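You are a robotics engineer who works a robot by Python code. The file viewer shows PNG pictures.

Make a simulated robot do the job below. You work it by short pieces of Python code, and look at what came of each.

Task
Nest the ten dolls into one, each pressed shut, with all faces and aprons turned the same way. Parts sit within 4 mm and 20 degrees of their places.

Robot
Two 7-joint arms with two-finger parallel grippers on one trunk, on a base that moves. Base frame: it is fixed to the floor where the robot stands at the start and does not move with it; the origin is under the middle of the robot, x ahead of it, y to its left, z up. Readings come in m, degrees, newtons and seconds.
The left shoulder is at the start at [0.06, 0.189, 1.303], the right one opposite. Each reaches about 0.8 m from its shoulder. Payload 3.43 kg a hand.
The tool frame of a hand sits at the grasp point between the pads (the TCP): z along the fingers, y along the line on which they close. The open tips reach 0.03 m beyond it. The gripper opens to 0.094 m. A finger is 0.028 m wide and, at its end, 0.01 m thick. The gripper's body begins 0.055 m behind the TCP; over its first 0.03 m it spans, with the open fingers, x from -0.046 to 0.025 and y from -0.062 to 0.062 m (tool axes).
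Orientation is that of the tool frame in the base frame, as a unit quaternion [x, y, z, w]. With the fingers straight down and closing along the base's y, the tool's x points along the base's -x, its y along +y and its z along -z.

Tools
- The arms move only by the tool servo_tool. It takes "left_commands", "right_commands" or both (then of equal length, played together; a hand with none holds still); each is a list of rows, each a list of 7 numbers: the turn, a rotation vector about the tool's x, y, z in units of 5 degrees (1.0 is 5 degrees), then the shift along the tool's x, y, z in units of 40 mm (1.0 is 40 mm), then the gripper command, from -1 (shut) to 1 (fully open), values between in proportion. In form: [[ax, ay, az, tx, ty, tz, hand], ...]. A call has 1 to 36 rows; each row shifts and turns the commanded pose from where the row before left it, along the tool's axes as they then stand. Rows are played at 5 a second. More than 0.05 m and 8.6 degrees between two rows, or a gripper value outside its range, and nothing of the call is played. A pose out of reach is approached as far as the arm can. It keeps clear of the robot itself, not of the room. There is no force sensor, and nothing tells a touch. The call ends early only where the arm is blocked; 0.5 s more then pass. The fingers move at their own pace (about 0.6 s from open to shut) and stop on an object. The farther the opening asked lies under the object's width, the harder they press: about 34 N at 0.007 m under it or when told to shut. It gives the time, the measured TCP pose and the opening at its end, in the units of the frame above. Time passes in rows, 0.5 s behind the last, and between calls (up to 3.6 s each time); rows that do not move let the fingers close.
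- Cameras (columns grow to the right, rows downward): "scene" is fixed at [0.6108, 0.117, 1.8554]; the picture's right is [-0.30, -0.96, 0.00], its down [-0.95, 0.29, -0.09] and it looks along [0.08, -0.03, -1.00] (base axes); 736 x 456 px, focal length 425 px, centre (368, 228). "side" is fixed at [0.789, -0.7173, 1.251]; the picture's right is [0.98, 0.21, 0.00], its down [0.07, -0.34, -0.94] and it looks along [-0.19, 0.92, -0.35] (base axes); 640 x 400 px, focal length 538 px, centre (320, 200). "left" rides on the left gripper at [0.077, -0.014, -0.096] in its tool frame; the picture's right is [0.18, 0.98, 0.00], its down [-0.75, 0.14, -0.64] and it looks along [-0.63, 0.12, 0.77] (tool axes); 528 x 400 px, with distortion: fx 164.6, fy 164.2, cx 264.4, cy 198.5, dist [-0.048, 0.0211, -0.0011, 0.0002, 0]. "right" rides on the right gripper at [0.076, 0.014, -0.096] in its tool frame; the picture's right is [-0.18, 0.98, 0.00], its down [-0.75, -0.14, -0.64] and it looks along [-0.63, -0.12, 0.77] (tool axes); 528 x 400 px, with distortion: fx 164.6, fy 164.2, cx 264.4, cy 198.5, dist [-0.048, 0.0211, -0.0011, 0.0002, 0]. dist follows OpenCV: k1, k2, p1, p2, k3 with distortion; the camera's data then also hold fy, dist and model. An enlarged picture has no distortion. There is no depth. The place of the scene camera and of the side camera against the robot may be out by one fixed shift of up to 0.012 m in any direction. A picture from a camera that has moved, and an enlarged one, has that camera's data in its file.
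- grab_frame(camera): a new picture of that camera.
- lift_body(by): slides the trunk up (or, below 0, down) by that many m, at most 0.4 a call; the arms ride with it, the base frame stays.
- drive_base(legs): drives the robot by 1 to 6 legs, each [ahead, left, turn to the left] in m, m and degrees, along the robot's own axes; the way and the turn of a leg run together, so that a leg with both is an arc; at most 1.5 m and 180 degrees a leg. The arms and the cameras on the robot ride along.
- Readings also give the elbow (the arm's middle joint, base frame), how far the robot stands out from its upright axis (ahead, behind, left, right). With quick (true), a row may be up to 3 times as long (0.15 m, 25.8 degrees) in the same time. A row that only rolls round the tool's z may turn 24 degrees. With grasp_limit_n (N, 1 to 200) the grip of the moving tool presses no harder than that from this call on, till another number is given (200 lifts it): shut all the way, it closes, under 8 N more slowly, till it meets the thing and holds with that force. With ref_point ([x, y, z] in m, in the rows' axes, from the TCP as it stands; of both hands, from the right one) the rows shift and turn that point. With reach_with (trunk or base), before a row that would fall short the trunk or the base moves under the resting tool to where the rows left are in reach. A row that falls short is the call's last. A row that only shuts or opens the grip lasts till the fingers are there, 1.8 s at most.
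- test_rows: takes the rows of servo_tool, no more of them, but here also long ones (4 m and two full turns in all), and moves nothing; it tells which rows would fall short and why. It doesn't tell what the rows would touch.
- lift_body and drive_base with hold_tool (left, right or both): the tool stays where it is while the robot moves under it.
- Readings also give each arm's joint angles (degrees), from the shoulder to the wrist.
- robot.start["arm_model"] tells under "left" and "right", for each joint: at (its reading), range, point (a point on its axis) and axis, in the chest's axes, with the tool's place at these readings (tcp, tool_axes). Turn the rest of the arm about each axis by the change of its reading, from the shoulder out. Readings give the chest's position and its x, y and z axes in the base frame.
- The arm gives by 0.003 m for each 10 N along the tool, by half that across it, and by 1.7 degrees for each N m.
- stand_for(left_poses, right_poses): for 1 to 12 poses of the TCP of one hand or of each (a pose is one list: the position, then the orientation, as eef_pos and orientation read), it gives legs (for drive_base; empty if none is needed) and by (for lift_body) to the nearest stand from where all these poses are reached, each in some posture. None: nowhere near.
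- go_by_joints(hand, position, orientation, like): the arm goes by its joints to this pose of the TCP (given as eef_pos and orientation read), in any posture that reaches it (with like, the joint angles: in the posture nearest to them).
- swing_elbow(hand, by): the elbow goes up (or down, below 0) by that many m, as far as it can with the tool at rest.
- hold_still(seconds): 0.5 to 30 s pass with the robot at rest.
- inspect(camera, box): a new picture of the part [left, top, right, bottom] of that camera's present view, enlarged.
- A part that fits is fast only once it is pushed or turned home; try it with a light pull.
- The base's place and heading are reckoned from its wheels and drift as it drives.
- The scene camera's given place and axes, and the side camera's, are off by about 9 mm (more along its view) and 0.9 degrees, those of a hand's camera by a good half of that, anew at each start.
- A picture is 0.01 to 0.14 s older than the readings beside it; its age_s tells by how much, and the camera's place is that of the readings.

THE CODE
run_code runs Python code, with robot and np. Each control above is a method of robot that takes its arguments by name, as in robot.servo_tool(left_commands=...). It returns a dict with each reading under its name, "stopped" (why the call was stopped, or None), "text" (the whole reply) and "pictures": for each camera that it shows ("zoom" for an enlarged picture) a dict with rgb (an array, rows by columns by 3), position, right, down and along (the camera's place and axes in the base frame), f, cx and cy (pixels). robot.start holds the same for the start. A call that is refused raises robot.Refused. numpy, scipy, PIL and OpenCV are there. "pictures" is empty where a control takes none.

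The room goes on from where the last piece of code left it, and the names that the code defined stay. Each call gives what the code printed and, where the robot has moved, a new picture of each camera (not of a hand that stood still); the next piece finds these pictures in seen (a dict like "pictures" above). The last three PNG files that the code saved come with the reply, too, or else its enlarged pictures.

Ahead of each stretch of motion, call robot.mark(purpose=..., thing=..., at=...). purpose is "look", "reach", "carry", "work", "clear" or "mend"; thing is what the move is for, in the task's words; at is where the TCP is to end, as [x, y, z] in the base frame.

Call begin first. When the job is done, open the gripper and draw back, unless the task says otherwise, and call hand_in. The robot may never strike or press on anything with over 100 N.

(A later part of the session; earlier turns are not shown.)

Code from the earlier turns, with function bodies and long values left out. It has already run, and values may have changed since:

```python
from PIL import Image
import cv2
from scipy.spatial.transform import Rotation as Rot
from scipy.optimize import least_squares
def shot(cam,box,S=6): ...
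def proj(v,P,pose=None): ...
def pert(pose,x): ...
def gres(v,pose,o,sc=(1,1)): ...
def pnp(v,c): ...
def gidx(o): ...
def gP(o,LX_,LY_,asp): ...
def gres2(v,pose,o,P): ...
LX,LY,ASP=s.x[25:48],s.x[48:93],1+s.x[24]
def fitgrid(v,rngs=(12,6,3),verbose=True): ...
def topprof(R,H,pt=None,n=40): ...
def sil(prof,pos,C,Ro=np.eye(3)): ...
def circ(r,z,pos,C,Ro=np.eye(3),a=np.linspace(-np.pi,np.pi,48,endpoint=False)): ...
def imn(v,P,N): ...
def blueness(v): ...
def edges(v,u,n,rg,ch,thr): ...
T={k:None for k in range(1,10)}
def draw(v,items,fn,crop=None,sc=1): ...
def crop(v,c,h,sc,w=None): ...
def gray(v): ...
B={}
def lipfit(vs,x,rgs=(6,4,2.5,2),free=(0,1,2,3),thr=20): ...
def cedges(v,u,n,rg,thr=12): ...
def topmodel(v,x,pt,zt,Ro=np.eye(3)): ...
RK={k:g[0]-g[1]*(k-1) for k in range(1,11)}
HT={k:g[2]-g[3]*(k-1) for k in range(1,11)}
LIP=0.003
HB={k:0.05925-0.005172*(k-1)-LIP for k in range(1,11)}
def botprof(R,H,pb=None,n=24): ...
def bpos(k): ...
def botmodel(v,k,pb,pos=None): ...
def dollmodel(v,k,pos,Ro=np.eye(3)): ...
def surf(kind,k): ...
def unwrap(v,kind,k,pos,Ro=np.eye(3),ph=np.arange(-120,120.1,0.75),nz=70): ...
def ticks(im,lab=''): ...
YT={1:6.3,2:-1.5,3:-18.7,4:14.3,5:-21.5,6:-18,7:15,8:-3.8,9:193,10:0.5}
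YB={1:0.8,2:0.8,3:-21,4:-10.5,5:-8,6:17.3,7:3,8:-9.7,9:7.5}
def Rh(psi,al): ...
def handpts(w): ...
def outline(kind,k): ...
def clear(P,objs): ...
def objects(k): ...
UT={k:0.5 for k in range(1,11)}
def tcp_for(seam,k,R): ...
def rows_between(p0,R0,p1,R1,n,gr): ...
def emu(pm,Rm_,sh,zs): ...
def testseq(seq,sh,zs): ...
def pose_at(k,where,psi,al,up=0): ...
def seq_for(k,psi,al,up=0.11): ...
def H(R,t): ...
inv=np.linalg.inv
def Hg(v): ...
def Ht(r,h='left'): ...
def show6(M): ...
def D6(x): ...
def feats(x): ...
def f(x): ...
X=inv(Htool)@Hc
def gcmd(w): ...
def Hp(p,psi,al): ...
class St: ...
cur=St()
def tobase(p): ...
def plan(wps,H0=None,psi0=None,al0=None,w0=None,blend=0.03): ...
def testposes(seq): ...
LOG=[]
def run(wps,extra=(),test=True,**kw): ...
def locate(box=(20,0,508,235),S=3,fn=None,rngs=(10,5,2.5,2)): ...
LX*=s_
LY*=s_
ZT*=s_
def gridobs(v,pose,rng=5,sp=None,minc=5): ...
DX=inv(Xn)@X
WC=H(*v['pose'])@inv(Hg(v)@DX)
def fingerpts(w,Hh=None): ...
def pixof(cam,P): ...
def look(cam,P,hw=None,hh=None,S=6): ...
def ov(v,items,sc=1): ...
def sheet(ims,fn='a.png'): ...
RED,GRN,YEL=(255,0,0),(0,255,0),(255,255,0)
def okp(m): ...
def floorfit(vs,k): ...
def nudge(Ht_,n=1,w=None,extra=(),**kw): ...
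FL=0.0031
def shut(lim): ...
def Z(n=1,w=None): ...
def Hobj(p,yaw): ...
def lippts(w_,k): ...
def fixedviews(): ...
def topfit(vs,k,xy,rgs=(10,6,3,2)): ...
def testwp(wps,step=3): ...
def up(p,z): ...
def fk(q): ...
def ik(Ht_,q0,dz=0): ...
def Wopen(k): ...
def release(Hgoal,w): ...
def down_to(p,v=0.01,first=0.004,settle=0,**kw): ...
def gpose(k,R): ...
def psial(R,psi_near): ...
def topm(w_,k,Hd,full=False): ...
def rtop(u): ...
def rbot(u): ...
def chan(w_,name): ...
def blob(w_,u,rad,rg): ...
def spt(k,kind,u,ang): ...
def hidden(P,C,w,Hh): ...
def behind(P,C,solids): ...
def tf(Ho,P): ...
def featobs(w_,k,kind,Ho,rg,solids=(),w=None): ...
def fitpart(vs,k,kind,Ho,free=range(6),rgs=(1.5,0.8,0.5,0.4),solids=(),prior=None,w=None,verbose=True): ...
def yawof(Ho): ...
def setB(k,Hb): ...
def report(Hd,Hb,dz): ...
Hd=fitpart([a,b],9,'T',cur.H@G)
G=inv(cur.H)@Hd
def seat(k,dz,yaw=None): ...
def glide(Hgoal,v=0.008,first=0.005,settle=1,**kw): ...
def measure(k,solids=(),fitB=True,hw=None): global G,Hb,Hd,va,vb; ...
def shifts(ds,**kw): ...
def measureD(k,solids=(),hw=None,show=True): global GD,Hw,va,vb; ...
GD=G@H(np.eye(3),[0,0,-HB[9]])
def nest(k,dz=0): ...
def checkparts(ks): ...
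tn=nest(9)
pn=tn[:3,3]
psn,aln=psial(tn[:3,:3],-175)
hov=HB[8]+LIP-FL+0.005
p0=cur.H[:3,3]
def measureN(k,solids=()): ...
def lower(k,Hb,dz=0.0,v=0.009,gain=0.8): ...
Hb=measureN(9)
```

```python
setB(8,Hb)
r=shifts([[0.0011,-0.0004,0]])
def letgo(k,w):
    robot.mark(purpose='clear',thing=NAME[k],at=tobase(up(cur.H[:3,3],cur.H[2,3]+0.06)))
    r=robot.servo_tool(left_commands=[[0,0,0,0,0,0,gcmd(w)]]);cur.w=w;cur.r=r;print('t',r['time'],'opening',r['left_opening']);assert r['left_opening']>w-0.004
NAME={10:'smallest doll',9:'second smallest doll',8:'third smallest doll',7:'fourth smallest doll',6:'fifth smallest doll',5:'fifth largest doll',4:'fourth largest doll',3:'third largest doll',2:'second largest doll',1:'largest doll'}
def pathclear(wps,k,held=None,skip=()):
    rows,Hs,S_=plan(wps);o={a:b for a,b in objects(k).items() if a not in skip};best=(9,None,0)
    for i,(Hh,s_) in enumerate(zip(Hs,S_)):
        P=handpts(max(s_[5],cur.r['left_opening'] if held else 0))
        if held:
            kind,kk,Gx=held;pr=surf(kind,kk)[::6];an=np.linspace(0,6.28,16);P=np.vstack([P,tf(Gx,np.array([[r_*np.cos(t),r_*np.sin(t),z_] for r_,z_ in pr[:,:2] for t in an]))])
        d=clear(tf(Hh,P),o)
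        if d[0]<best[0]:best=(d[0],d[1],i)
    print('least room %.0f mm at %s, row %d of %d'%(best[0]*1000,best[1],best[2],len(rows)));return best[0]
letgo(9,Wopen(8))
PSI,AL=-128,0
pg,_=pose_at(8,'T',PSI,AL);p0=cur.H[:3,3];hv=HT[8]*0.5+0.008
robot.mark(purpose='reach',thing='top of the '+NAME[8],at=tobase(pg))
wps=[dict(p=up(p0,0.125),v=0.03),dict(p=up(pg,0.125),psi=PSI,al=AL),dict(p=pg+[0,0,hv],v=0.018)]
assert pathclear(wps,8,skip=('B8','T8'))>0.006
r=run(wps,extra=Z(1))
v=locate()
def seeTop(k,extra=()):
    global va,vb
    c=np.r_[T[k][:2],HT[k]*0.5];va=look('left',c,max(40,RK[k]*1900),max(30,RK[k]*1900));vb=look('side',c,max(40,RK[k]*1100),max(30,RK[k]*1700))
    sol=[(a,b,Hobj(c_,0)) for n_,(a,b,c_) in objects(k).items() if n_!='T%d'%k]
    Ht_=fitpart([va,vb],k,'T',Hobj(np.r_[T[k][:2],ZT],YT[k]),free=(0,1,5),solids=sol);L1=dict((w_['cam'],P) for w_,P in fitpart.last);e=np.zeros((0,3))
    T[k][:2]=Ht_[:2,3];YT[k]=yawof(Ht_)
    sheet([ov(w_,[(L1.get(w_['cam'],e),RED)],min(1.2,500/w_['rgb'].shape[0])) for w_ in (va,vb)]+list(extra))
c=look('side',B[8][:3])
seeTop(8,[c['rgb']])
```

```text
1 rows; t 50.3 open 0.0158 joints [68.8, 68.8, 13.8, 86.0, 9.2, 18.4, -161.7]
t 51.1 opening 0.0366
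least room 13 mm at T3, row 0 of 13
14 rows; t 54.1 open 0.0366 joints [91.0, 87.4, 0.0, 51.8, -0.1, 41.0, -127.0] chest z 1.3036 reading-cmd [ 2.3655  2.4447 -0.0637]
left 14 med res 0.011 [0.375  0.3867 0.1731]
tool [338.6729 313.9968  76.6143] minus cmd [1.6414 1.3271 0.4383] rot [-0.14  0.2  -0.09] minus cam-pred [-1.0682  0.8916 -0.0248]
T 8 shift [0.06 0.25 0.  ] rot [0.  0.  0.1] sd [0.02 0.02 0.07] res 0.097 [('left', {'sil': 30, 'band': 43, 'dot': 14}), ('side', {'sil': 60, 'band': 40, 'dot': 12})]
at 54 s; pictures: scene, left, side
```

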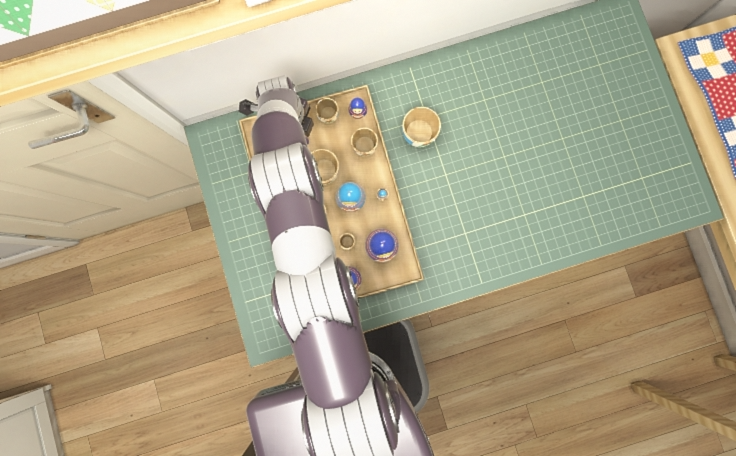

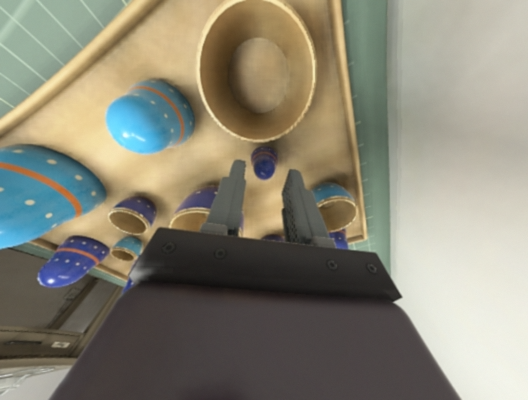

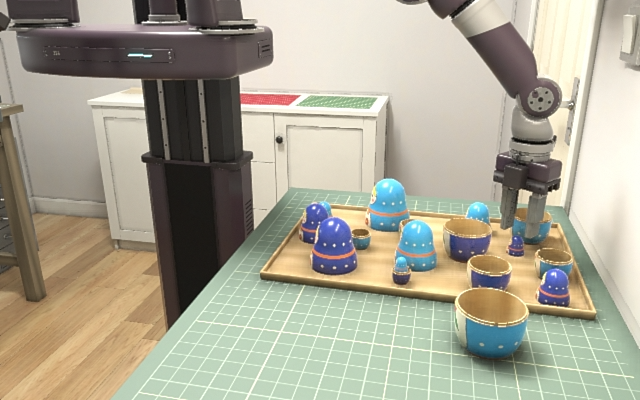

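```python
def sheet(ims,fn='a.png'):
    h=max(i.shape[0] for i in ims);im=np.hstack([np.pad(i,((0,h-i.shape[0]),(0,0),(0,0))) for i in ims])
    if im.shape[1]>1600: im=cv2.resize(im,None,fx=1600/im.shape[1],fy=1600/im.shape[1],interpolation=cv2.INTER_AREA)
    Image.fromarray(im).save(fn)
STAGE=8;HELD=None
def locate(box=(0,0,528,235),S=3,fn=None):
    v=shot('left',box,S);M=cur.cmd@X;M0=WC@Hg(v)@DX
    if np.linalg.norm(M[:3,3]-M0[:3,3])>0.004: M=M0
    v['pose']=(M[:3,:3],M[:3,3]);v['cam']='left'
    O={n_:(a,b,Hobj(c_,YT[b] if a=='T' else YB[b])) for n_,(a,b,c_) in objects(STAGE).items() if n_!=HELD}
    lm=[n_ for n_ in O if n_ not in('B%d'%STAGE,)+(('B%d'%(STAGE-1),) if HELD else ())]
    for rg,rgmm in ((10,3.0),(5,1.5),(2.5,0.7),(2,0.5)):
        o=gridobs(v,v['pose'],rg);P=gP(o,LX,LY,ASP) if len(o) else None;F=[];cur.H=H(*v['pose'])@inv(X)
        if len(o)<150:
            for n_ in lm:
                kind,k,Ho=O[n_];q=(Ho[:3,3]-v['pose'][1])@v['pose'][0]
                if q[2]<0.04 or np.linalg.norm(q)>0.33: continue
                u=proj(v,Ho[:3,3]+[0,0,0.03])
                if not(-100<u[0]<v['rgb'].shape[1]+100 and -100<u[1]<v['rgb'].shape[0]+50): continue
                for p,e,n,wt,tag in featobs(v,k,kind,Ho,rgmm,[O[m] for m in O if m!=n_]):
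                    if tag!='sil' and 8<e[0]<v['rgb'].shape[1]-8 and 8<e[1]<v['rgb'].shape[0]-8: F.append(np.r_[tf(Ho,p),n,e])
        F=np.array(F)
        def f(x):
            ps=pert(v['pose'],x);return np.r_[gres2(v,ps,o,P) if len(o) else [],0.5*gres2(v,ps,F,F[:,:3]) if len(F) else []]
        s=least_squares(f,np.zeros(6),loss='cauchy',f_scale=max(0.3,rg/8),x_scale=0.001);v['pose']=pert(v['pose'],s.x)
    A_=H(*v['pose'])@inv(X);LOG.append(dict(cam=H(*v['pose']),given=Hg(v),read=Ht(cur.r),cmd=cur.cmd.copy(),n=len(o),j=cur.r['left_joint angles']))
    print('located (grid %d, parts %d, res %.2f px): tool'%(len(o),len(F),np.median(np.abs(s.fun))),(A_[:3,3]*1000).round(1),'minus cmd',((A_[:3,3]-cur.cmd[:3,3])*1000).round(2),'rot',np.degrees(Rot.from_matrix(A_[:3,:3]@cur.cmd[:3,:3].T).as_rotvec()).round(2))
    cur.H=A_;cur.v=v
    if fn: draw(v,([(proj(v,P),RED)] if len(o) else [])+([(proj(v,F[:,:3]),GRN)] if len(F) else []),fn)
    return v
v=locate(fn='b.png')
seeTop(8,[c['rgb']])
```

```text
located (grid 24, parts 369, res 0.17 px): tool [338.4 313.4  76.1] minus cmd [ 1.39  0.77 -0.07] rot [ 0.07  0.19 -0.18]
T 8 shift [-0.04 -0.1   0.  ] rot [0.  0.  0.1] sd [0.01 0.02 0.07] res 0.078 [('left', {'sil': 29, 'band': 47, 'dot': 14}), ('side', {'sil': 60, 'band': 40, 'dot': 12})]
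at 54 s; pictures: b.png, a.png
```

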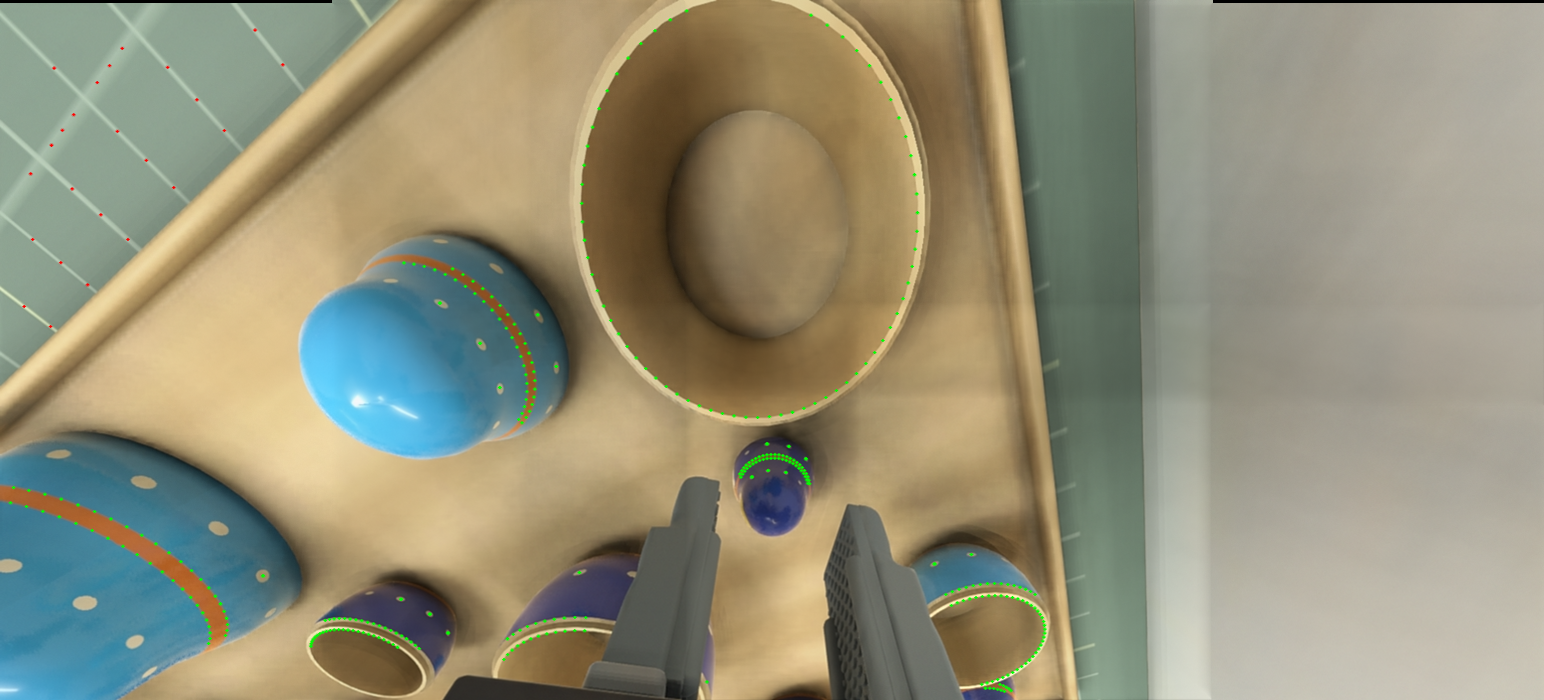

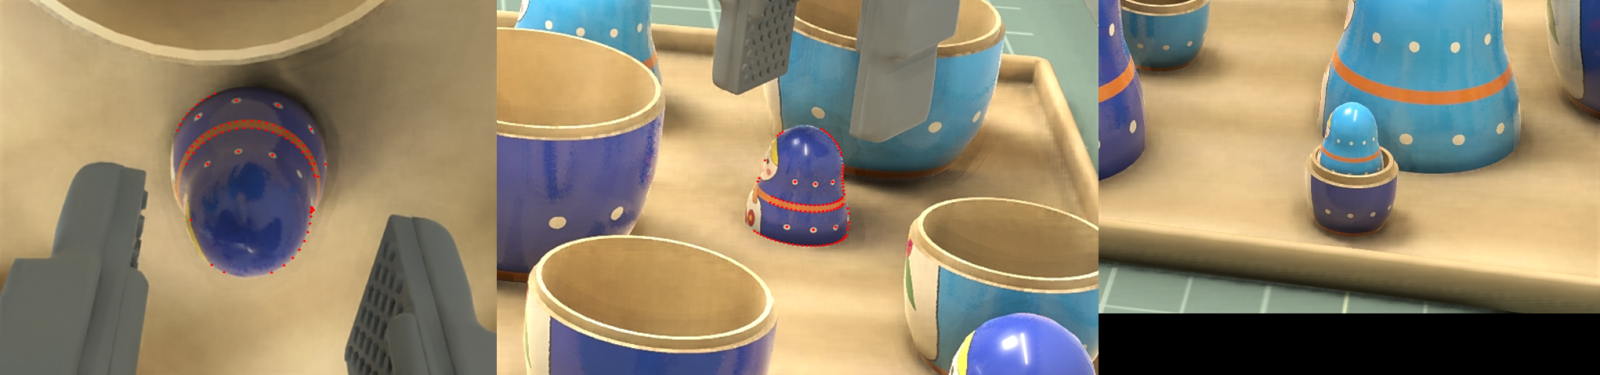

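```python
def belief(gain=0.6):
    e=cur.H[:3,3]-cur.cmd[:3,3];return np.r_[e[:2]*(1-gain),0]
def grasp(k,lim):
    global G,HELD
    pg=gpose(k,cur.H[:3,:3])+belief();Hg_=H(cur.H[:3,:3],pg);glide(Hg_,v=0.013,settle=0);locate()
    hd=inv(cur.H)@np.r_[T[k][:2],ZT+UT[k]*HT[k],1];print('head in tool',(hd[:3]*1000).round(2))
    assert abs(hd[1])<0.0016 and abs(hd[0])<0.0025
    o=shut(lim);assert abs(o-2*RK[k]*0.768)<0.004
    G=inv(cur.H)@Hobj(np.r_[T[k][:2],ZT],YT[k]);G[:3,3]-=[0,hd[1],0];HELD='T%d'%k
def toB(k,zc,psn,mid=(),vertical=False,go=True):
    tb=seat(k,0);pb=tb[:3,3];psb,alb=psial(tb[:3,:3],psn);p0=cur.H[:3,3];hov=FL+HB[k+1]+HT[k+1]-HB[k]+0.006
    wps=[dict(p=up(p0,zc),v=0.032)]+list(mid)+[dict(p=up(pb,max(zc,pb[2]+hov+0.015)),psi=psb,al=alb),dict(p=pb+[0,0,hov],v=0.016,R=tb[:3,:3])]
    c=pathclear(wps,k,('T',k,G),skip=('T%d'%k,'B%d'%k))
    if not go: return wps
    assert c>0.005
    robot.mark(purpose='carry',thing='top of the '+NAME[k],at=tobase(pb))
    assert run(wps,extra=Z(1)) is not None
    locate();measure(k,solids=others(k,('T%d'%k,'B%d'%k)))
def others(k,ex): return [(a,b,Hobj(c_,0)) for n_,(a,b,c_) in objects(k).items() if n_ not in ex]
grasp(8,25)
toB(8,0.145,-135)
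```

```text
3 rows; t 55.2 open 0.0366 joints [90.9, 92.5, -0.9, 46.9, -0.1, 41.6, -126.9]
located (grid 7, parts 252, res 0.16 px): tool [338.1 312.4  52.5] minus cmd [ 0.41 -0.69  0.91] rot [-0.1   0.    0.03]
head in tool [-0.26 -1.03 30.91]
t 56.4 opening 0.0228 None
least room 20 mm at B3, row 0 of 14
15 rows; t 59.7 open 0.0227 joints [66.5, 57.8, 20.0, 94.5, -0.2, 7.5, -108.5] chest z 1.3035 reading-cmd [-0.1191 -0.6398 -1.7292]
located (grid 403, parts 0, res 0.02 px): tool [147.7 163.1  98.3] minus cmd [-1.05 -1.71 -3.02] rot [-0.03 -0.25  0.3 ]
T 8 shift [-0.01  0.14  0.22] rot [-0.1  0.5 -0.3] sd [0.03 0.07 0.03 0.2  0.12 0.1 ] res 0.035 [('left', {'sil': 14, 'band': 39, 'dot': 14}), ('side', {'sil': 28, 'band': 21, 'dot': 8})]
B 8 shift [0.26 0.5  0.  ] rot [ 0.   0.  -0.3] sd [0.03 0.05 0.19] res 0.049 [('left', {'seam': 3, 'lip': 20}), ('side', {'sil': 19, 'dot': 6, 'seam': 25, 'lip': 38})]
held - target: pos [-1.11 -2.1  25.64] tilt [0.23 0.15] yaw 0.3
at 60 s; pictures: scene, left, side, a.png
```

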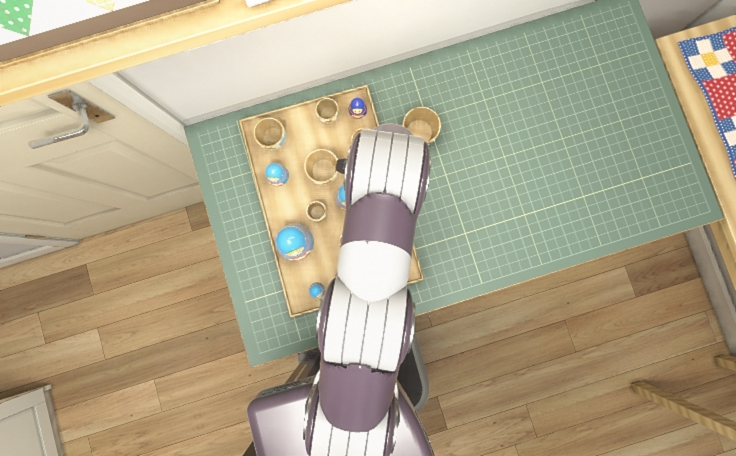

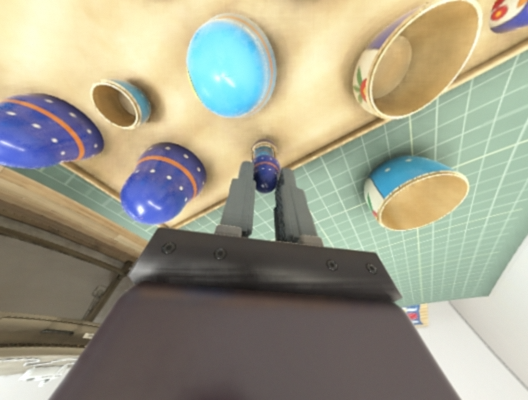

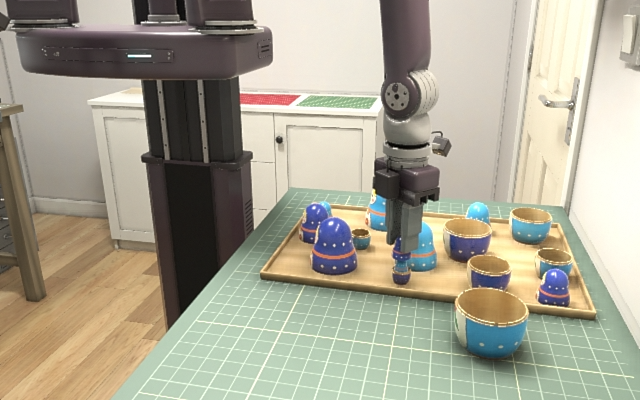

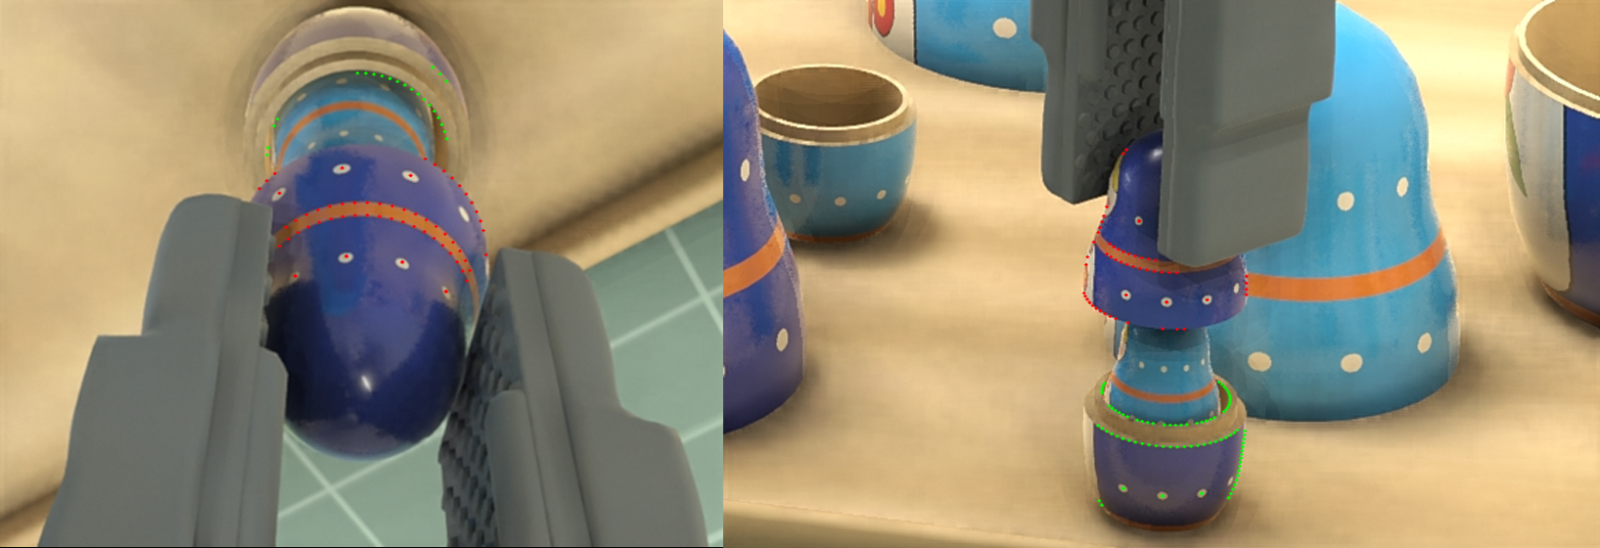

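```python
def approach(k,gain=0.8,gap=0.0017):
    tilt=np.degrees(np.hypot(*Hd[:2,2]));dy=abs((yawof(Hd)-YB[k]+180)%360-180)
    if tilt>0.7 or dy>2: Hg_=seat(k,LIP+gap)
    else: Hg_=cur.H.copy();Hg_[:3,3]+=bpos(k)+[0,0,HB[k]+LIP+gap]-Hd[:3,3]
    Hg_[:3,3]+=belief(gain);glide(Hg_,v=0.011,settle=1);locate();measure(k,solids=others(k,('T%d'%k,'B%d'%k)))
approach(8)
```

```text
3 rows; t 60.6 open 0.0227 joints [66.7, 62.7, 17.7, 93.5, -0.3, 6.1, -108.6]
located (grid 274, parts 0, res 0.03 px): tool [147.6 164.6  78. ] minus cmd [-1.01 -0.31  0.67] rot [0.02 0.04 0.01]
T 8 shift [0.05 0.03 0.22] rot [-0.  -0.2  0.3] sd [0.02 0.05 0.03 0.17 0.1  0.09] res 0.035 [('left', {'sil': 27, 'band': 39, 'dot': 16}), ('side', {'sil': 30, 'band': 21, 'dot': 10})]
B 8 shift [-0.01  0.01  0.  ] rot [ 0.  0. -0.] sd [0.04 0.05 0.2 ] res 0.024 [('left', {'seam': 2}), ('side', {'sil': 19, 'dot': 6, 'seam': 25, 'lip': 1})]
held - target: pos [-1.19 -0.62  5.59] tilt [0.08 0.15] yaw 0.6
at 61 s; pictures: scene, left, side, a.png
```

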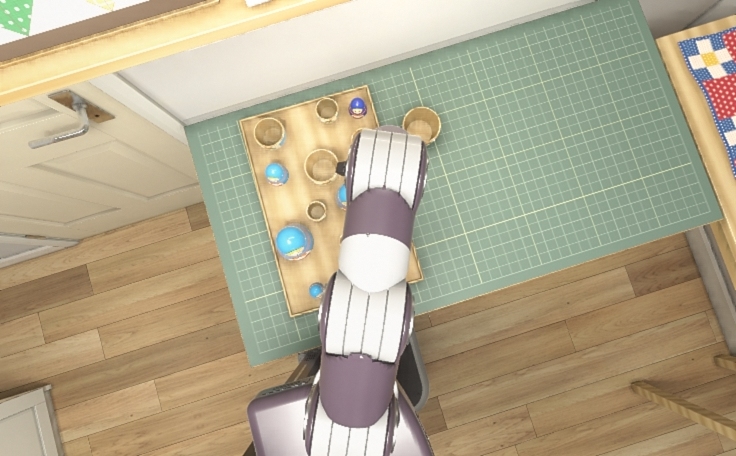

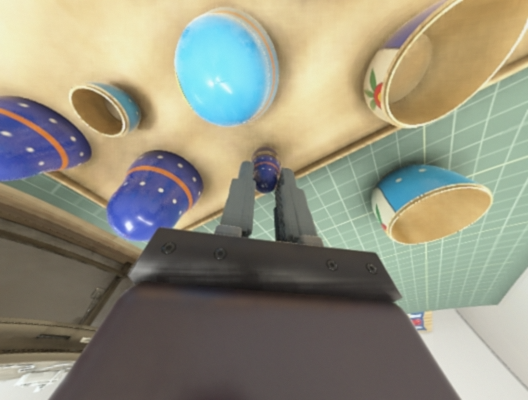

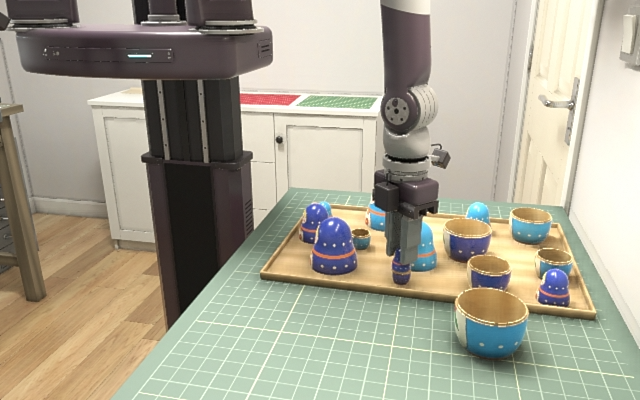

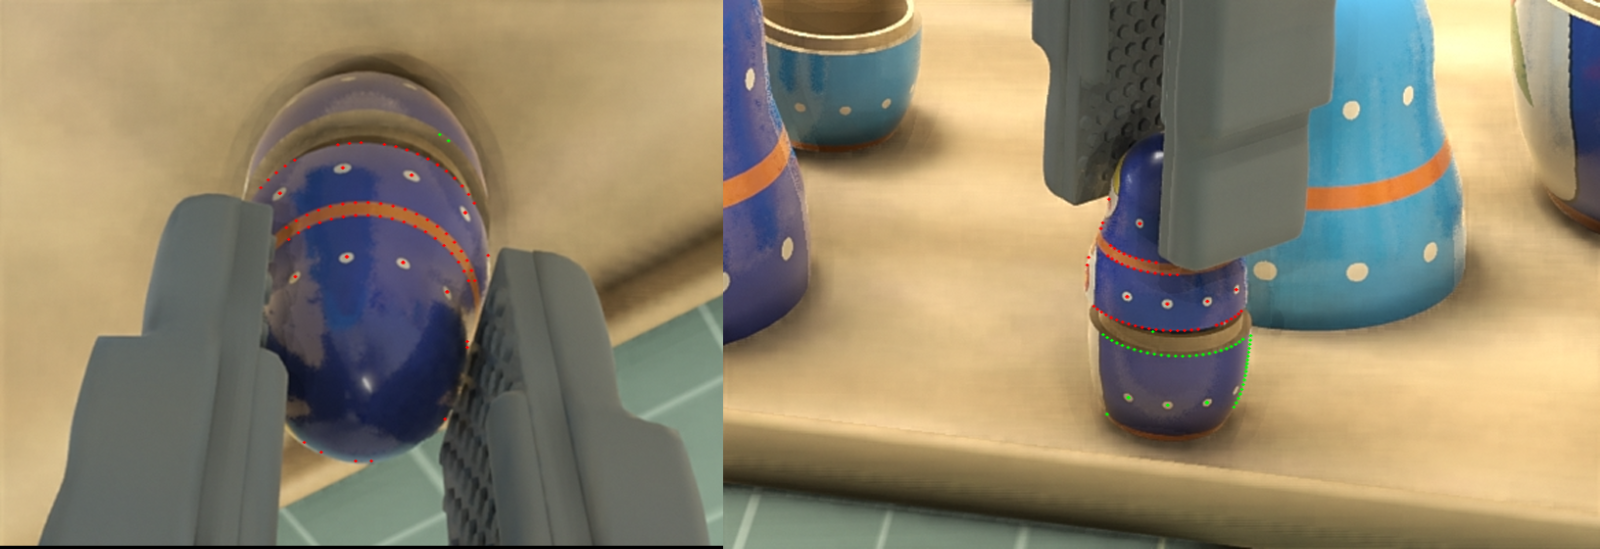

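```python
def seamcheck(k):
    measure(k,solids=others(k,('T%d'%k,'B%d'%k)),fitB=False)
    Hb2=fitpart([va,vb],k,'B',Hobj([Hb[0,3],Hb[1,3],min(bpos(k)[2],Hd[2,3]-HB[k])],yawof(Hb)),free=(0,1,2,5),solids=others(k,('T%d'%k,'B%d'%k))+[('T',k,Hd)],verbose=False)
    print('bottom sunk %.2f'%((bpos(k)[2]-Hb2[2,3])*1000),end='; ');report(Hd,Hb2,HB[k]);return Hd[2,3]-Hb2[2,3]-HB[k]
def engage(k):
    global DEFL
    e=bpos(k)+[0,0,HB[k]]-Hd[:3,3];robot.mark(purpose='work',thing=NAME[k],at=tobase(cur.H[:3,3]+e))
    z=e[2]+0.0004
    shifts([[e[0],e[1],-0.0004],[0,0,z*0.25],[0,0,z*0.375],[0,0,z*0.375]]);locate();DEFL=cur.H[2,3]-cur.cmd[2,3];return seamcheck(k)
def press(k,d):
    global DEFL
    shifts([[0,0,-d/2],[0,0,-d/2],[0,0,0]]);cm=cur.cmd.copy();locate();DEFL+=cur.H[2,3]-cm[2,3];print('deflection %.1f mm'%(DEFL*1000));return seamcheck(k)
gap=engage(8)
if gap<0.0012: gap=press(8,0.0045)
```

```text
4 rows; t 61.7 open 0.0227 joints [67.0, 63.8, 17.6, 92.3, -0.3, 6.2, -108.9]
located (grid 249, parts 0, res 0.03 px): tool [150.2 165.3  72.5] minus cmd [1.39 0.14 0.01] rot [-0.01 -0.03  0.02]
T 8 shift [ 0.07  0.29 -0.03] rot [ 0.9 -0.2 -0.5] sd [0.04 0.1  0.03 0.24 0.14 0.13] res 0.049 [('left', {'sil': 20, 'band': 39, 'dot': 16}), ('side', {'sil': 17, 'band': 21, 'dot': 10})]
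B 8 shift [-0.06 -0.04  0.  ] rot [0.  0.  0.3] sd [0.05 0.06 0.24] res 0.026 [('side', {'sil': 17, 'dot': 6, 'seam': 4})]
held - target: pos [ 1.55  0.47 -0.02] tilt [-0.13 -0.75] yaw -0.2
bottom sunk 2.10; held - target: pos [ 1.69 -3.42  2.09] tilt [-0.13 -0.75] yaw 0.2
at 62 s; pictures: scene, left, side, a.png
```

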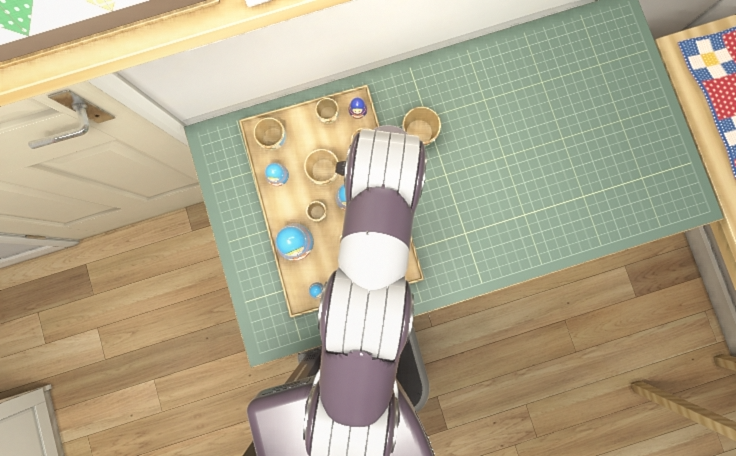

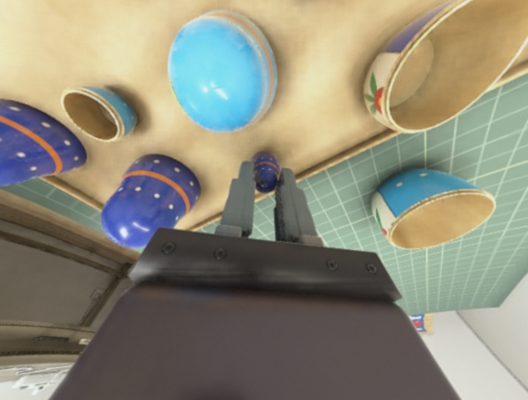

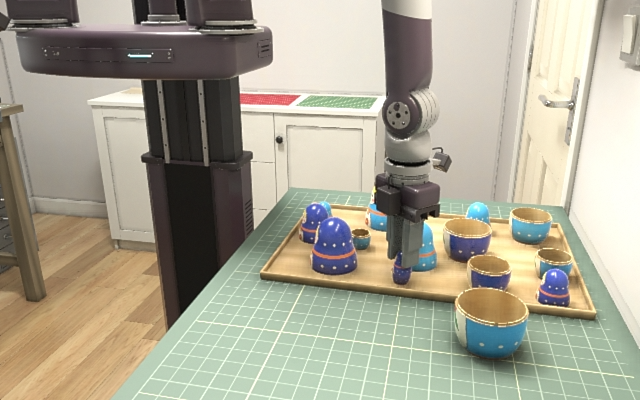

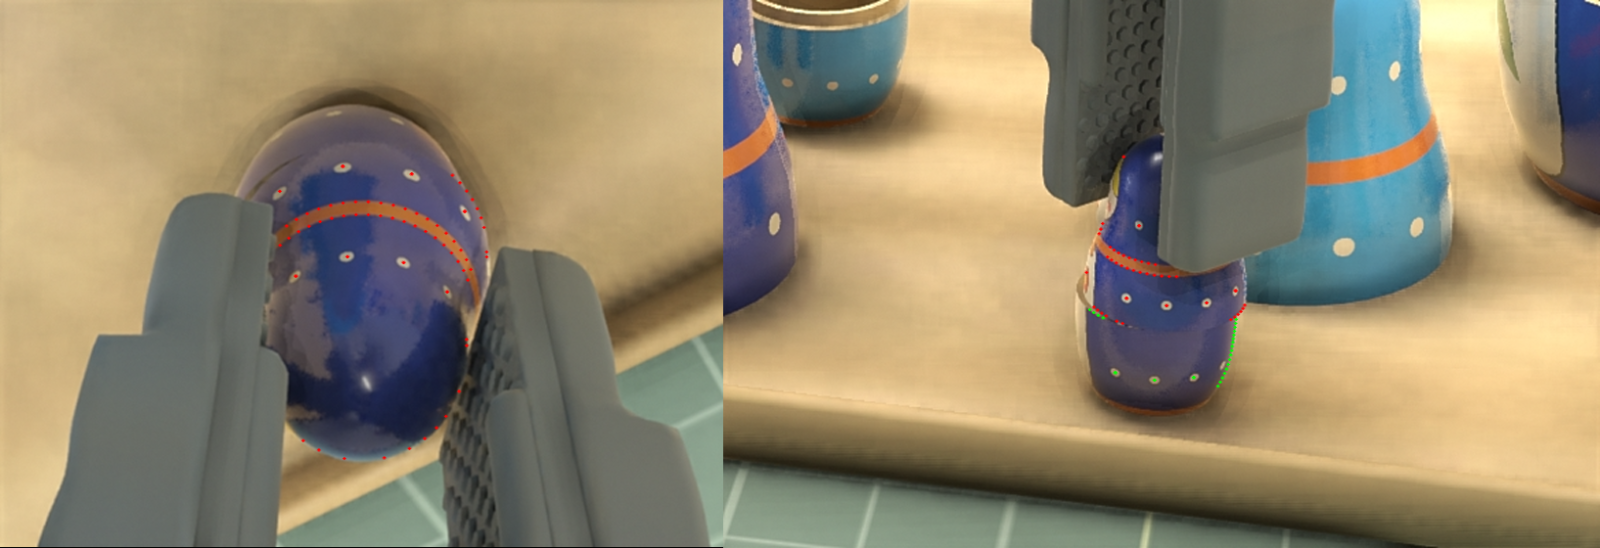

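```python
def seamcheck(k):
    measure(k,solids=others(k,('T%d'%k,'B%d'%k)),fitB=False);return Hd[2,3]-bpos(k)[2]-HB[k]
r=shifts([[-0.0014,-0.0004,0.0001]]);locate();gap=seamcheck(8);DEFL=0
e=Hb[:2,3]-Hd[:2,3]
if np.linalg.norm(e)<0.0008: gap=press(8,0.0045)
```

```text
1 rows; t 62.4 open 0.0227 joints [66.8, 63.7, 17.7, 92.5, -0.4, 5.9, -108.6]
located (grid 246, parts 0, res 0.03 px): tool [149.1 165.1  72.3] minus cmd [ 0.35  0.14 -0.21] rot [ 0.   -0.02 -0.01]
T 8 shift [0.2  0.09 0.08] rot [ 0.2 -0.4  0.3] sd [0.04 0.1  0.03 0.24 0.14 0.13] res 0.036 [('left', {'sil': 16, 'band': 40, 'dot': 16}), ('side', {'sil': 8, 'band': 21, 'dot': 10})]
B 8 shift [-0.11 -0.06  0.  ] rot [0.  0.  0.5] sd [0.05 0.07 0.27] res 0.036 [('left', {'sil': 2}), ('side', {'sil': 18, 'dot': 6})]
held - target: pos [ 0.76  0.31 -0.05] tilt [-0.51 -0.93] yaw -0.1
at 62 s; pictures: scene, side, a.png
```

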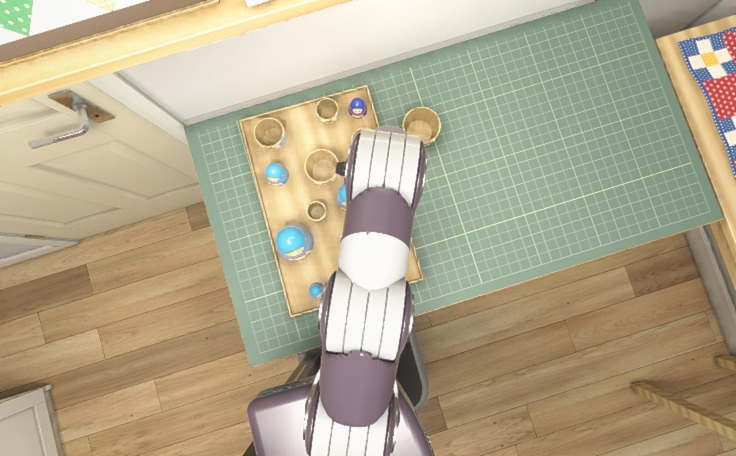

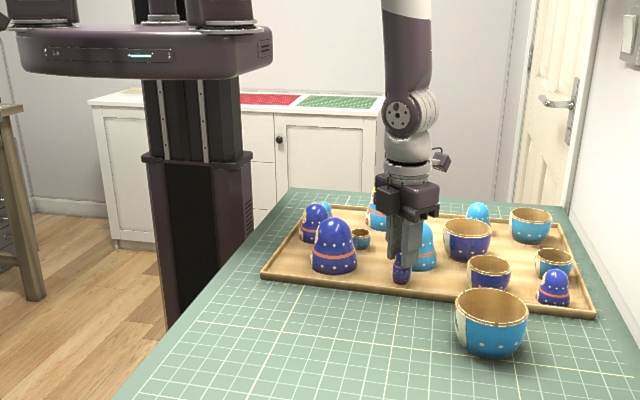

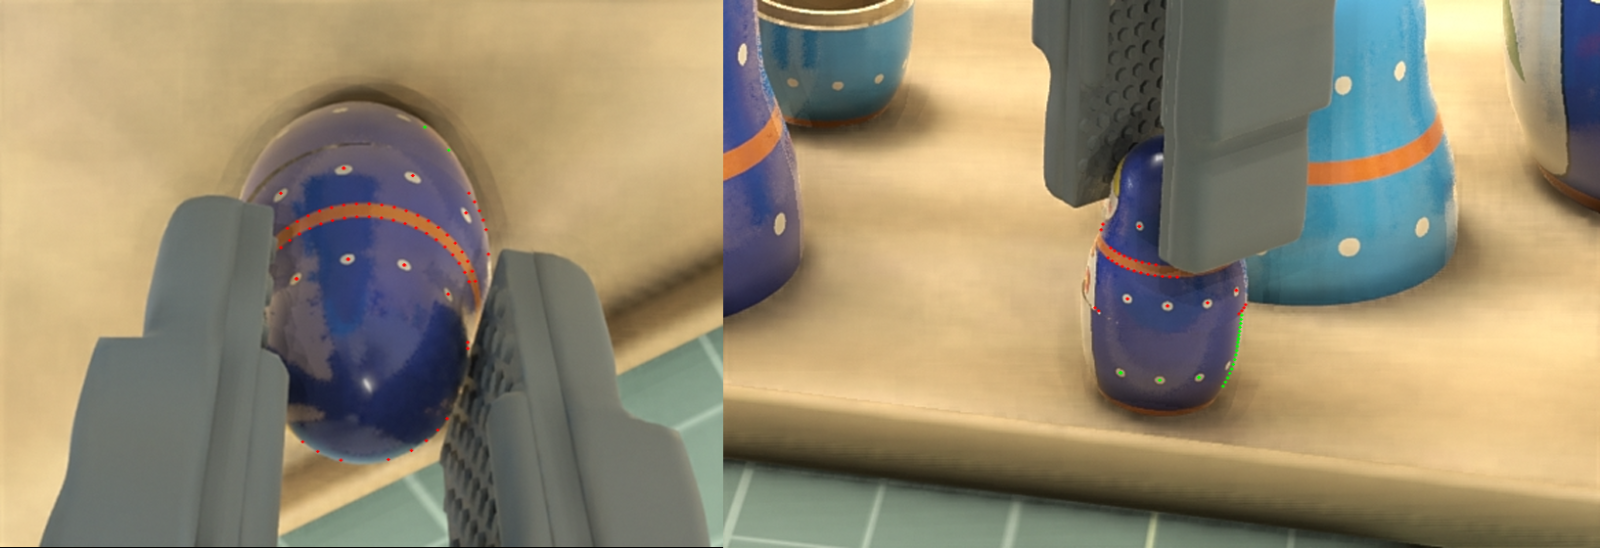

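```python
def press(k,d,lat=(0,0)):
    global DEFL
    shifts([[lat[0],lat[1],-d/2],[0,0,-d/2],[0,0,0]]);cm=cur.cmd.copy();locate();DEFL+=cur.H[2,3]-cm[2,3];print('deflection %.1f mm'%(DEFL*1000));return seamcheck(k)
gap=press(8,0.0048,(-0.0004,-0.0001))
```

```text
3 rows; t 63.1 open 0.0227 joints [66.8, 63.9, 17.8, 92.3, -0.5, 5.8, -108.5]
located (grid 245, parts 0, res 0.03 px): tool [148.2 165.3  71.9] minus cmd [-0.5   0.3   4.36] rot [-0.06 -0.14 -0.01]
deflection 4.4 mm
T 8 shift [-0.08  0.01 -0.13] rot [ 0.1 -0.1 -0.5] sd [0.04 0.11 0.03 0.25 0.14 0.13] res 0.04 [('left', {'sil': 15, 'band': 38, 'dot': 14}), ('side', {'sil': 8, 'band': 21, 'dot': 10})]
B 8 shift [-0.31 -1.25  0.  ] rot [0.  0.  0.7] sd [0.05 0.07 0.23] res 0.039 [('left', {'sil': 2}), ('side', {'sil': 20, 'dot': 6})]
held - target: pos [ 0.1   1.67 -0.61] tilt [-0.79 -0.97] yaw -0.8
at 63 s; pictures: scene, side, a.png
```

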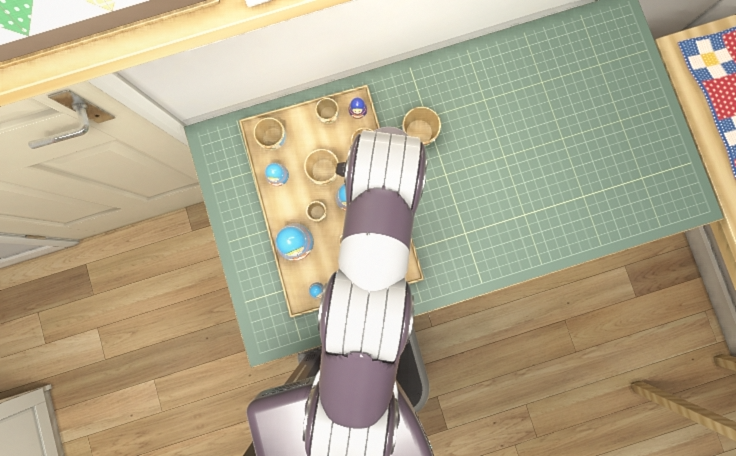

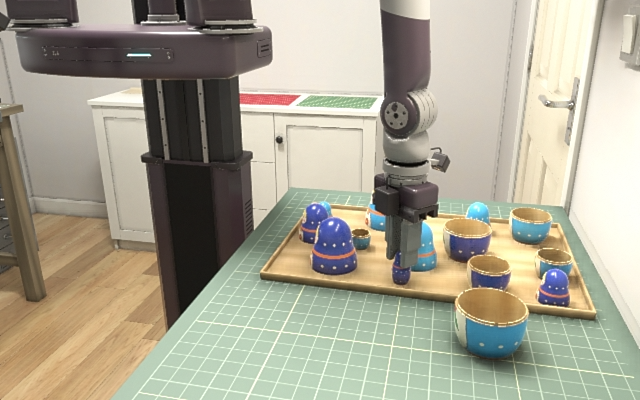

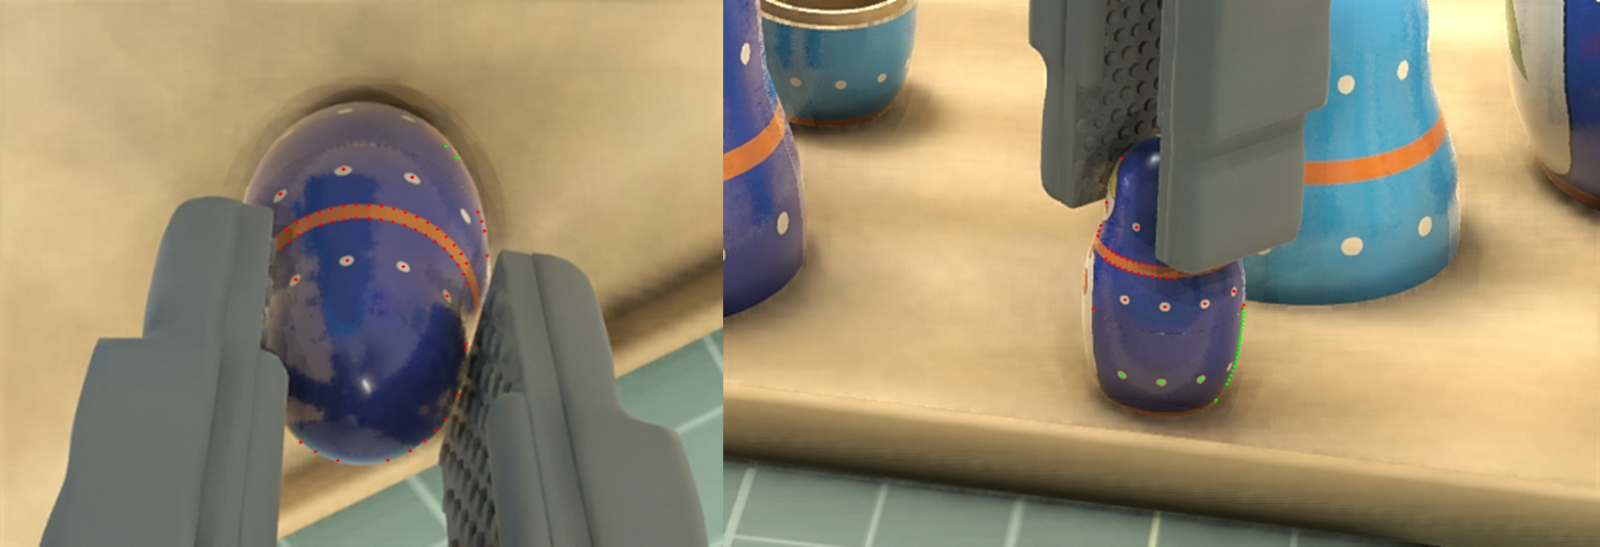

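```python
def pull(k):
    global GD
    cur.H[2,3]-=DEFL;GD=G@H(np.eye(3),[0,0,-HB[k]])
    robot.mark(purpose='carry',thing=NAME[k],at=tobase(nest(k)[:3,3]))
    shifts([[0,0,DEFL+0.001],[0,0,0.008],[0,0,0.008]]);locate();measureD(k,others(k,('T%d'%k,'B%d'%k)))
    # the bottom by itself, where it would hang
    Hq=fitpart([va,vb],k,'B',Hw,free=(2,),solids=others(k,('T%d'%k,'B%d'%k))+[('T',k,Hw@H(np.eye(3),[0,0,HB[k]]))],rgs=(1.5,0.6))
    nd=sum(len(P) for w_,P in fitpart.last);print('base above tray %.1f'%((Hq[2,3]-ZT)*1000),'features',nd);return abs(Hq[2,3]-Hw[2,3])<0.0006 and nd>12
def toN(k,zc,psn0,mid=(),go=True):
    tn=nest(k);pn=tn[:3,3];psn,aln=psial(tn[:3,:3],psn0);hov=HB[k-1]+LIP-FL+0.007;p0=cur.H[:3,3]
    wps=[dict(p=up(p0,zc),v=0.032)]+list(mid)+[dict(p=up(pn,max(zc,pn[2]+hov+0.015)),psi=psn,al=aln),dict(p=pn+[0,0,hov],v=0.016,R=tn[:3,:3])]
    c=pathclear(wps,k,('D',k,GD),skip=('T%d'%k,'B%d'%k,'B%d'%(k-1)))
    if not go: return wps
    assert c>0.005
    assert run(wps,extra=Z(1)) is not None
    locate();Hb=measureN(k,others(k,('T%d'%k,'B%d'%k,'B%d'%(k-1))));setB(k-1,Hb);return Hb
ok=pull(8)
if ok: Hb=toN(8,0.14,-122)
```

```text
3 rows; t 64.2 open 0.0227 joints [66.7, 60.7, 17.9, 94.8, -0.3, 6.6, -108.7]
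located (grid 331, parts 0, res 0.03 px): tool [148.1 164.9  88.5] minus cmd [-0.11 -0.39 -0.42] rot [0.07 0.19 0.01]
BT 8 shift [-0.25 -0.59 -0.03] rot [-0.9  0.3 -0.1] sd [0.04 0.09 0.02 0.13 0.08 0.09] res 0.056 [('left', {'sil': 23, 'band': 35, 'dot': 16}), ('side', {'sil': 19, 'band': 21, 'dot': 16})]
B 8 shift [ 0.    0.   -0.04] rot [0. 0. 0.] sd [0.03] res 0.098 [('left', {'sil': 18}), ('side', {'sil': 8, 'dot': 6})]
base above tray 15.9 features 32
least room 26 mm at T3, row 4 of 9
10 rows; t 66.3 open 0.0227 joints [83.0, 48.7, 30.2, 114.3, -1.5, -13.2, -110.3] chest z 1.3025 reading-cmd [-0.7485  3.016  -0.3938]
located (grid 230, parts 0, res 0.02 px): tool [ 65.8 281.1 108.1] minus cmd [ 0.02  1.4  -0.08] rot [-0.11 -0.07  0.  ]
BT 8 shift [0.08 0.28 0.49] rot [-0.  -0.1 -0.4] sd [0.04 0.1  0.02 0.14 0.08 0.11] res 0.053 [('left', {'sil': 27, 'band': 32, 'dot': 14}), ('side', {'sil': 64, 'band': 24, 'dot': 14})]
B 7 shift [0.06 0.37 0.  ] rot [ 0.   0.  -0.2] sd [0.02 0.02 0.15] res 0.06 [('left', {'sil': 21, 'seam': 26, 'lip': 30}), ('side', {'sil': 21, 'dot': 6, 'seam': 23, 'lip': 47})]
held - target: pos [ 0.12  1.17 32.89] tilt [-0.15  0.14] yaw -0.1
at 66 s; pictures: scene, left, side, a.png
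```

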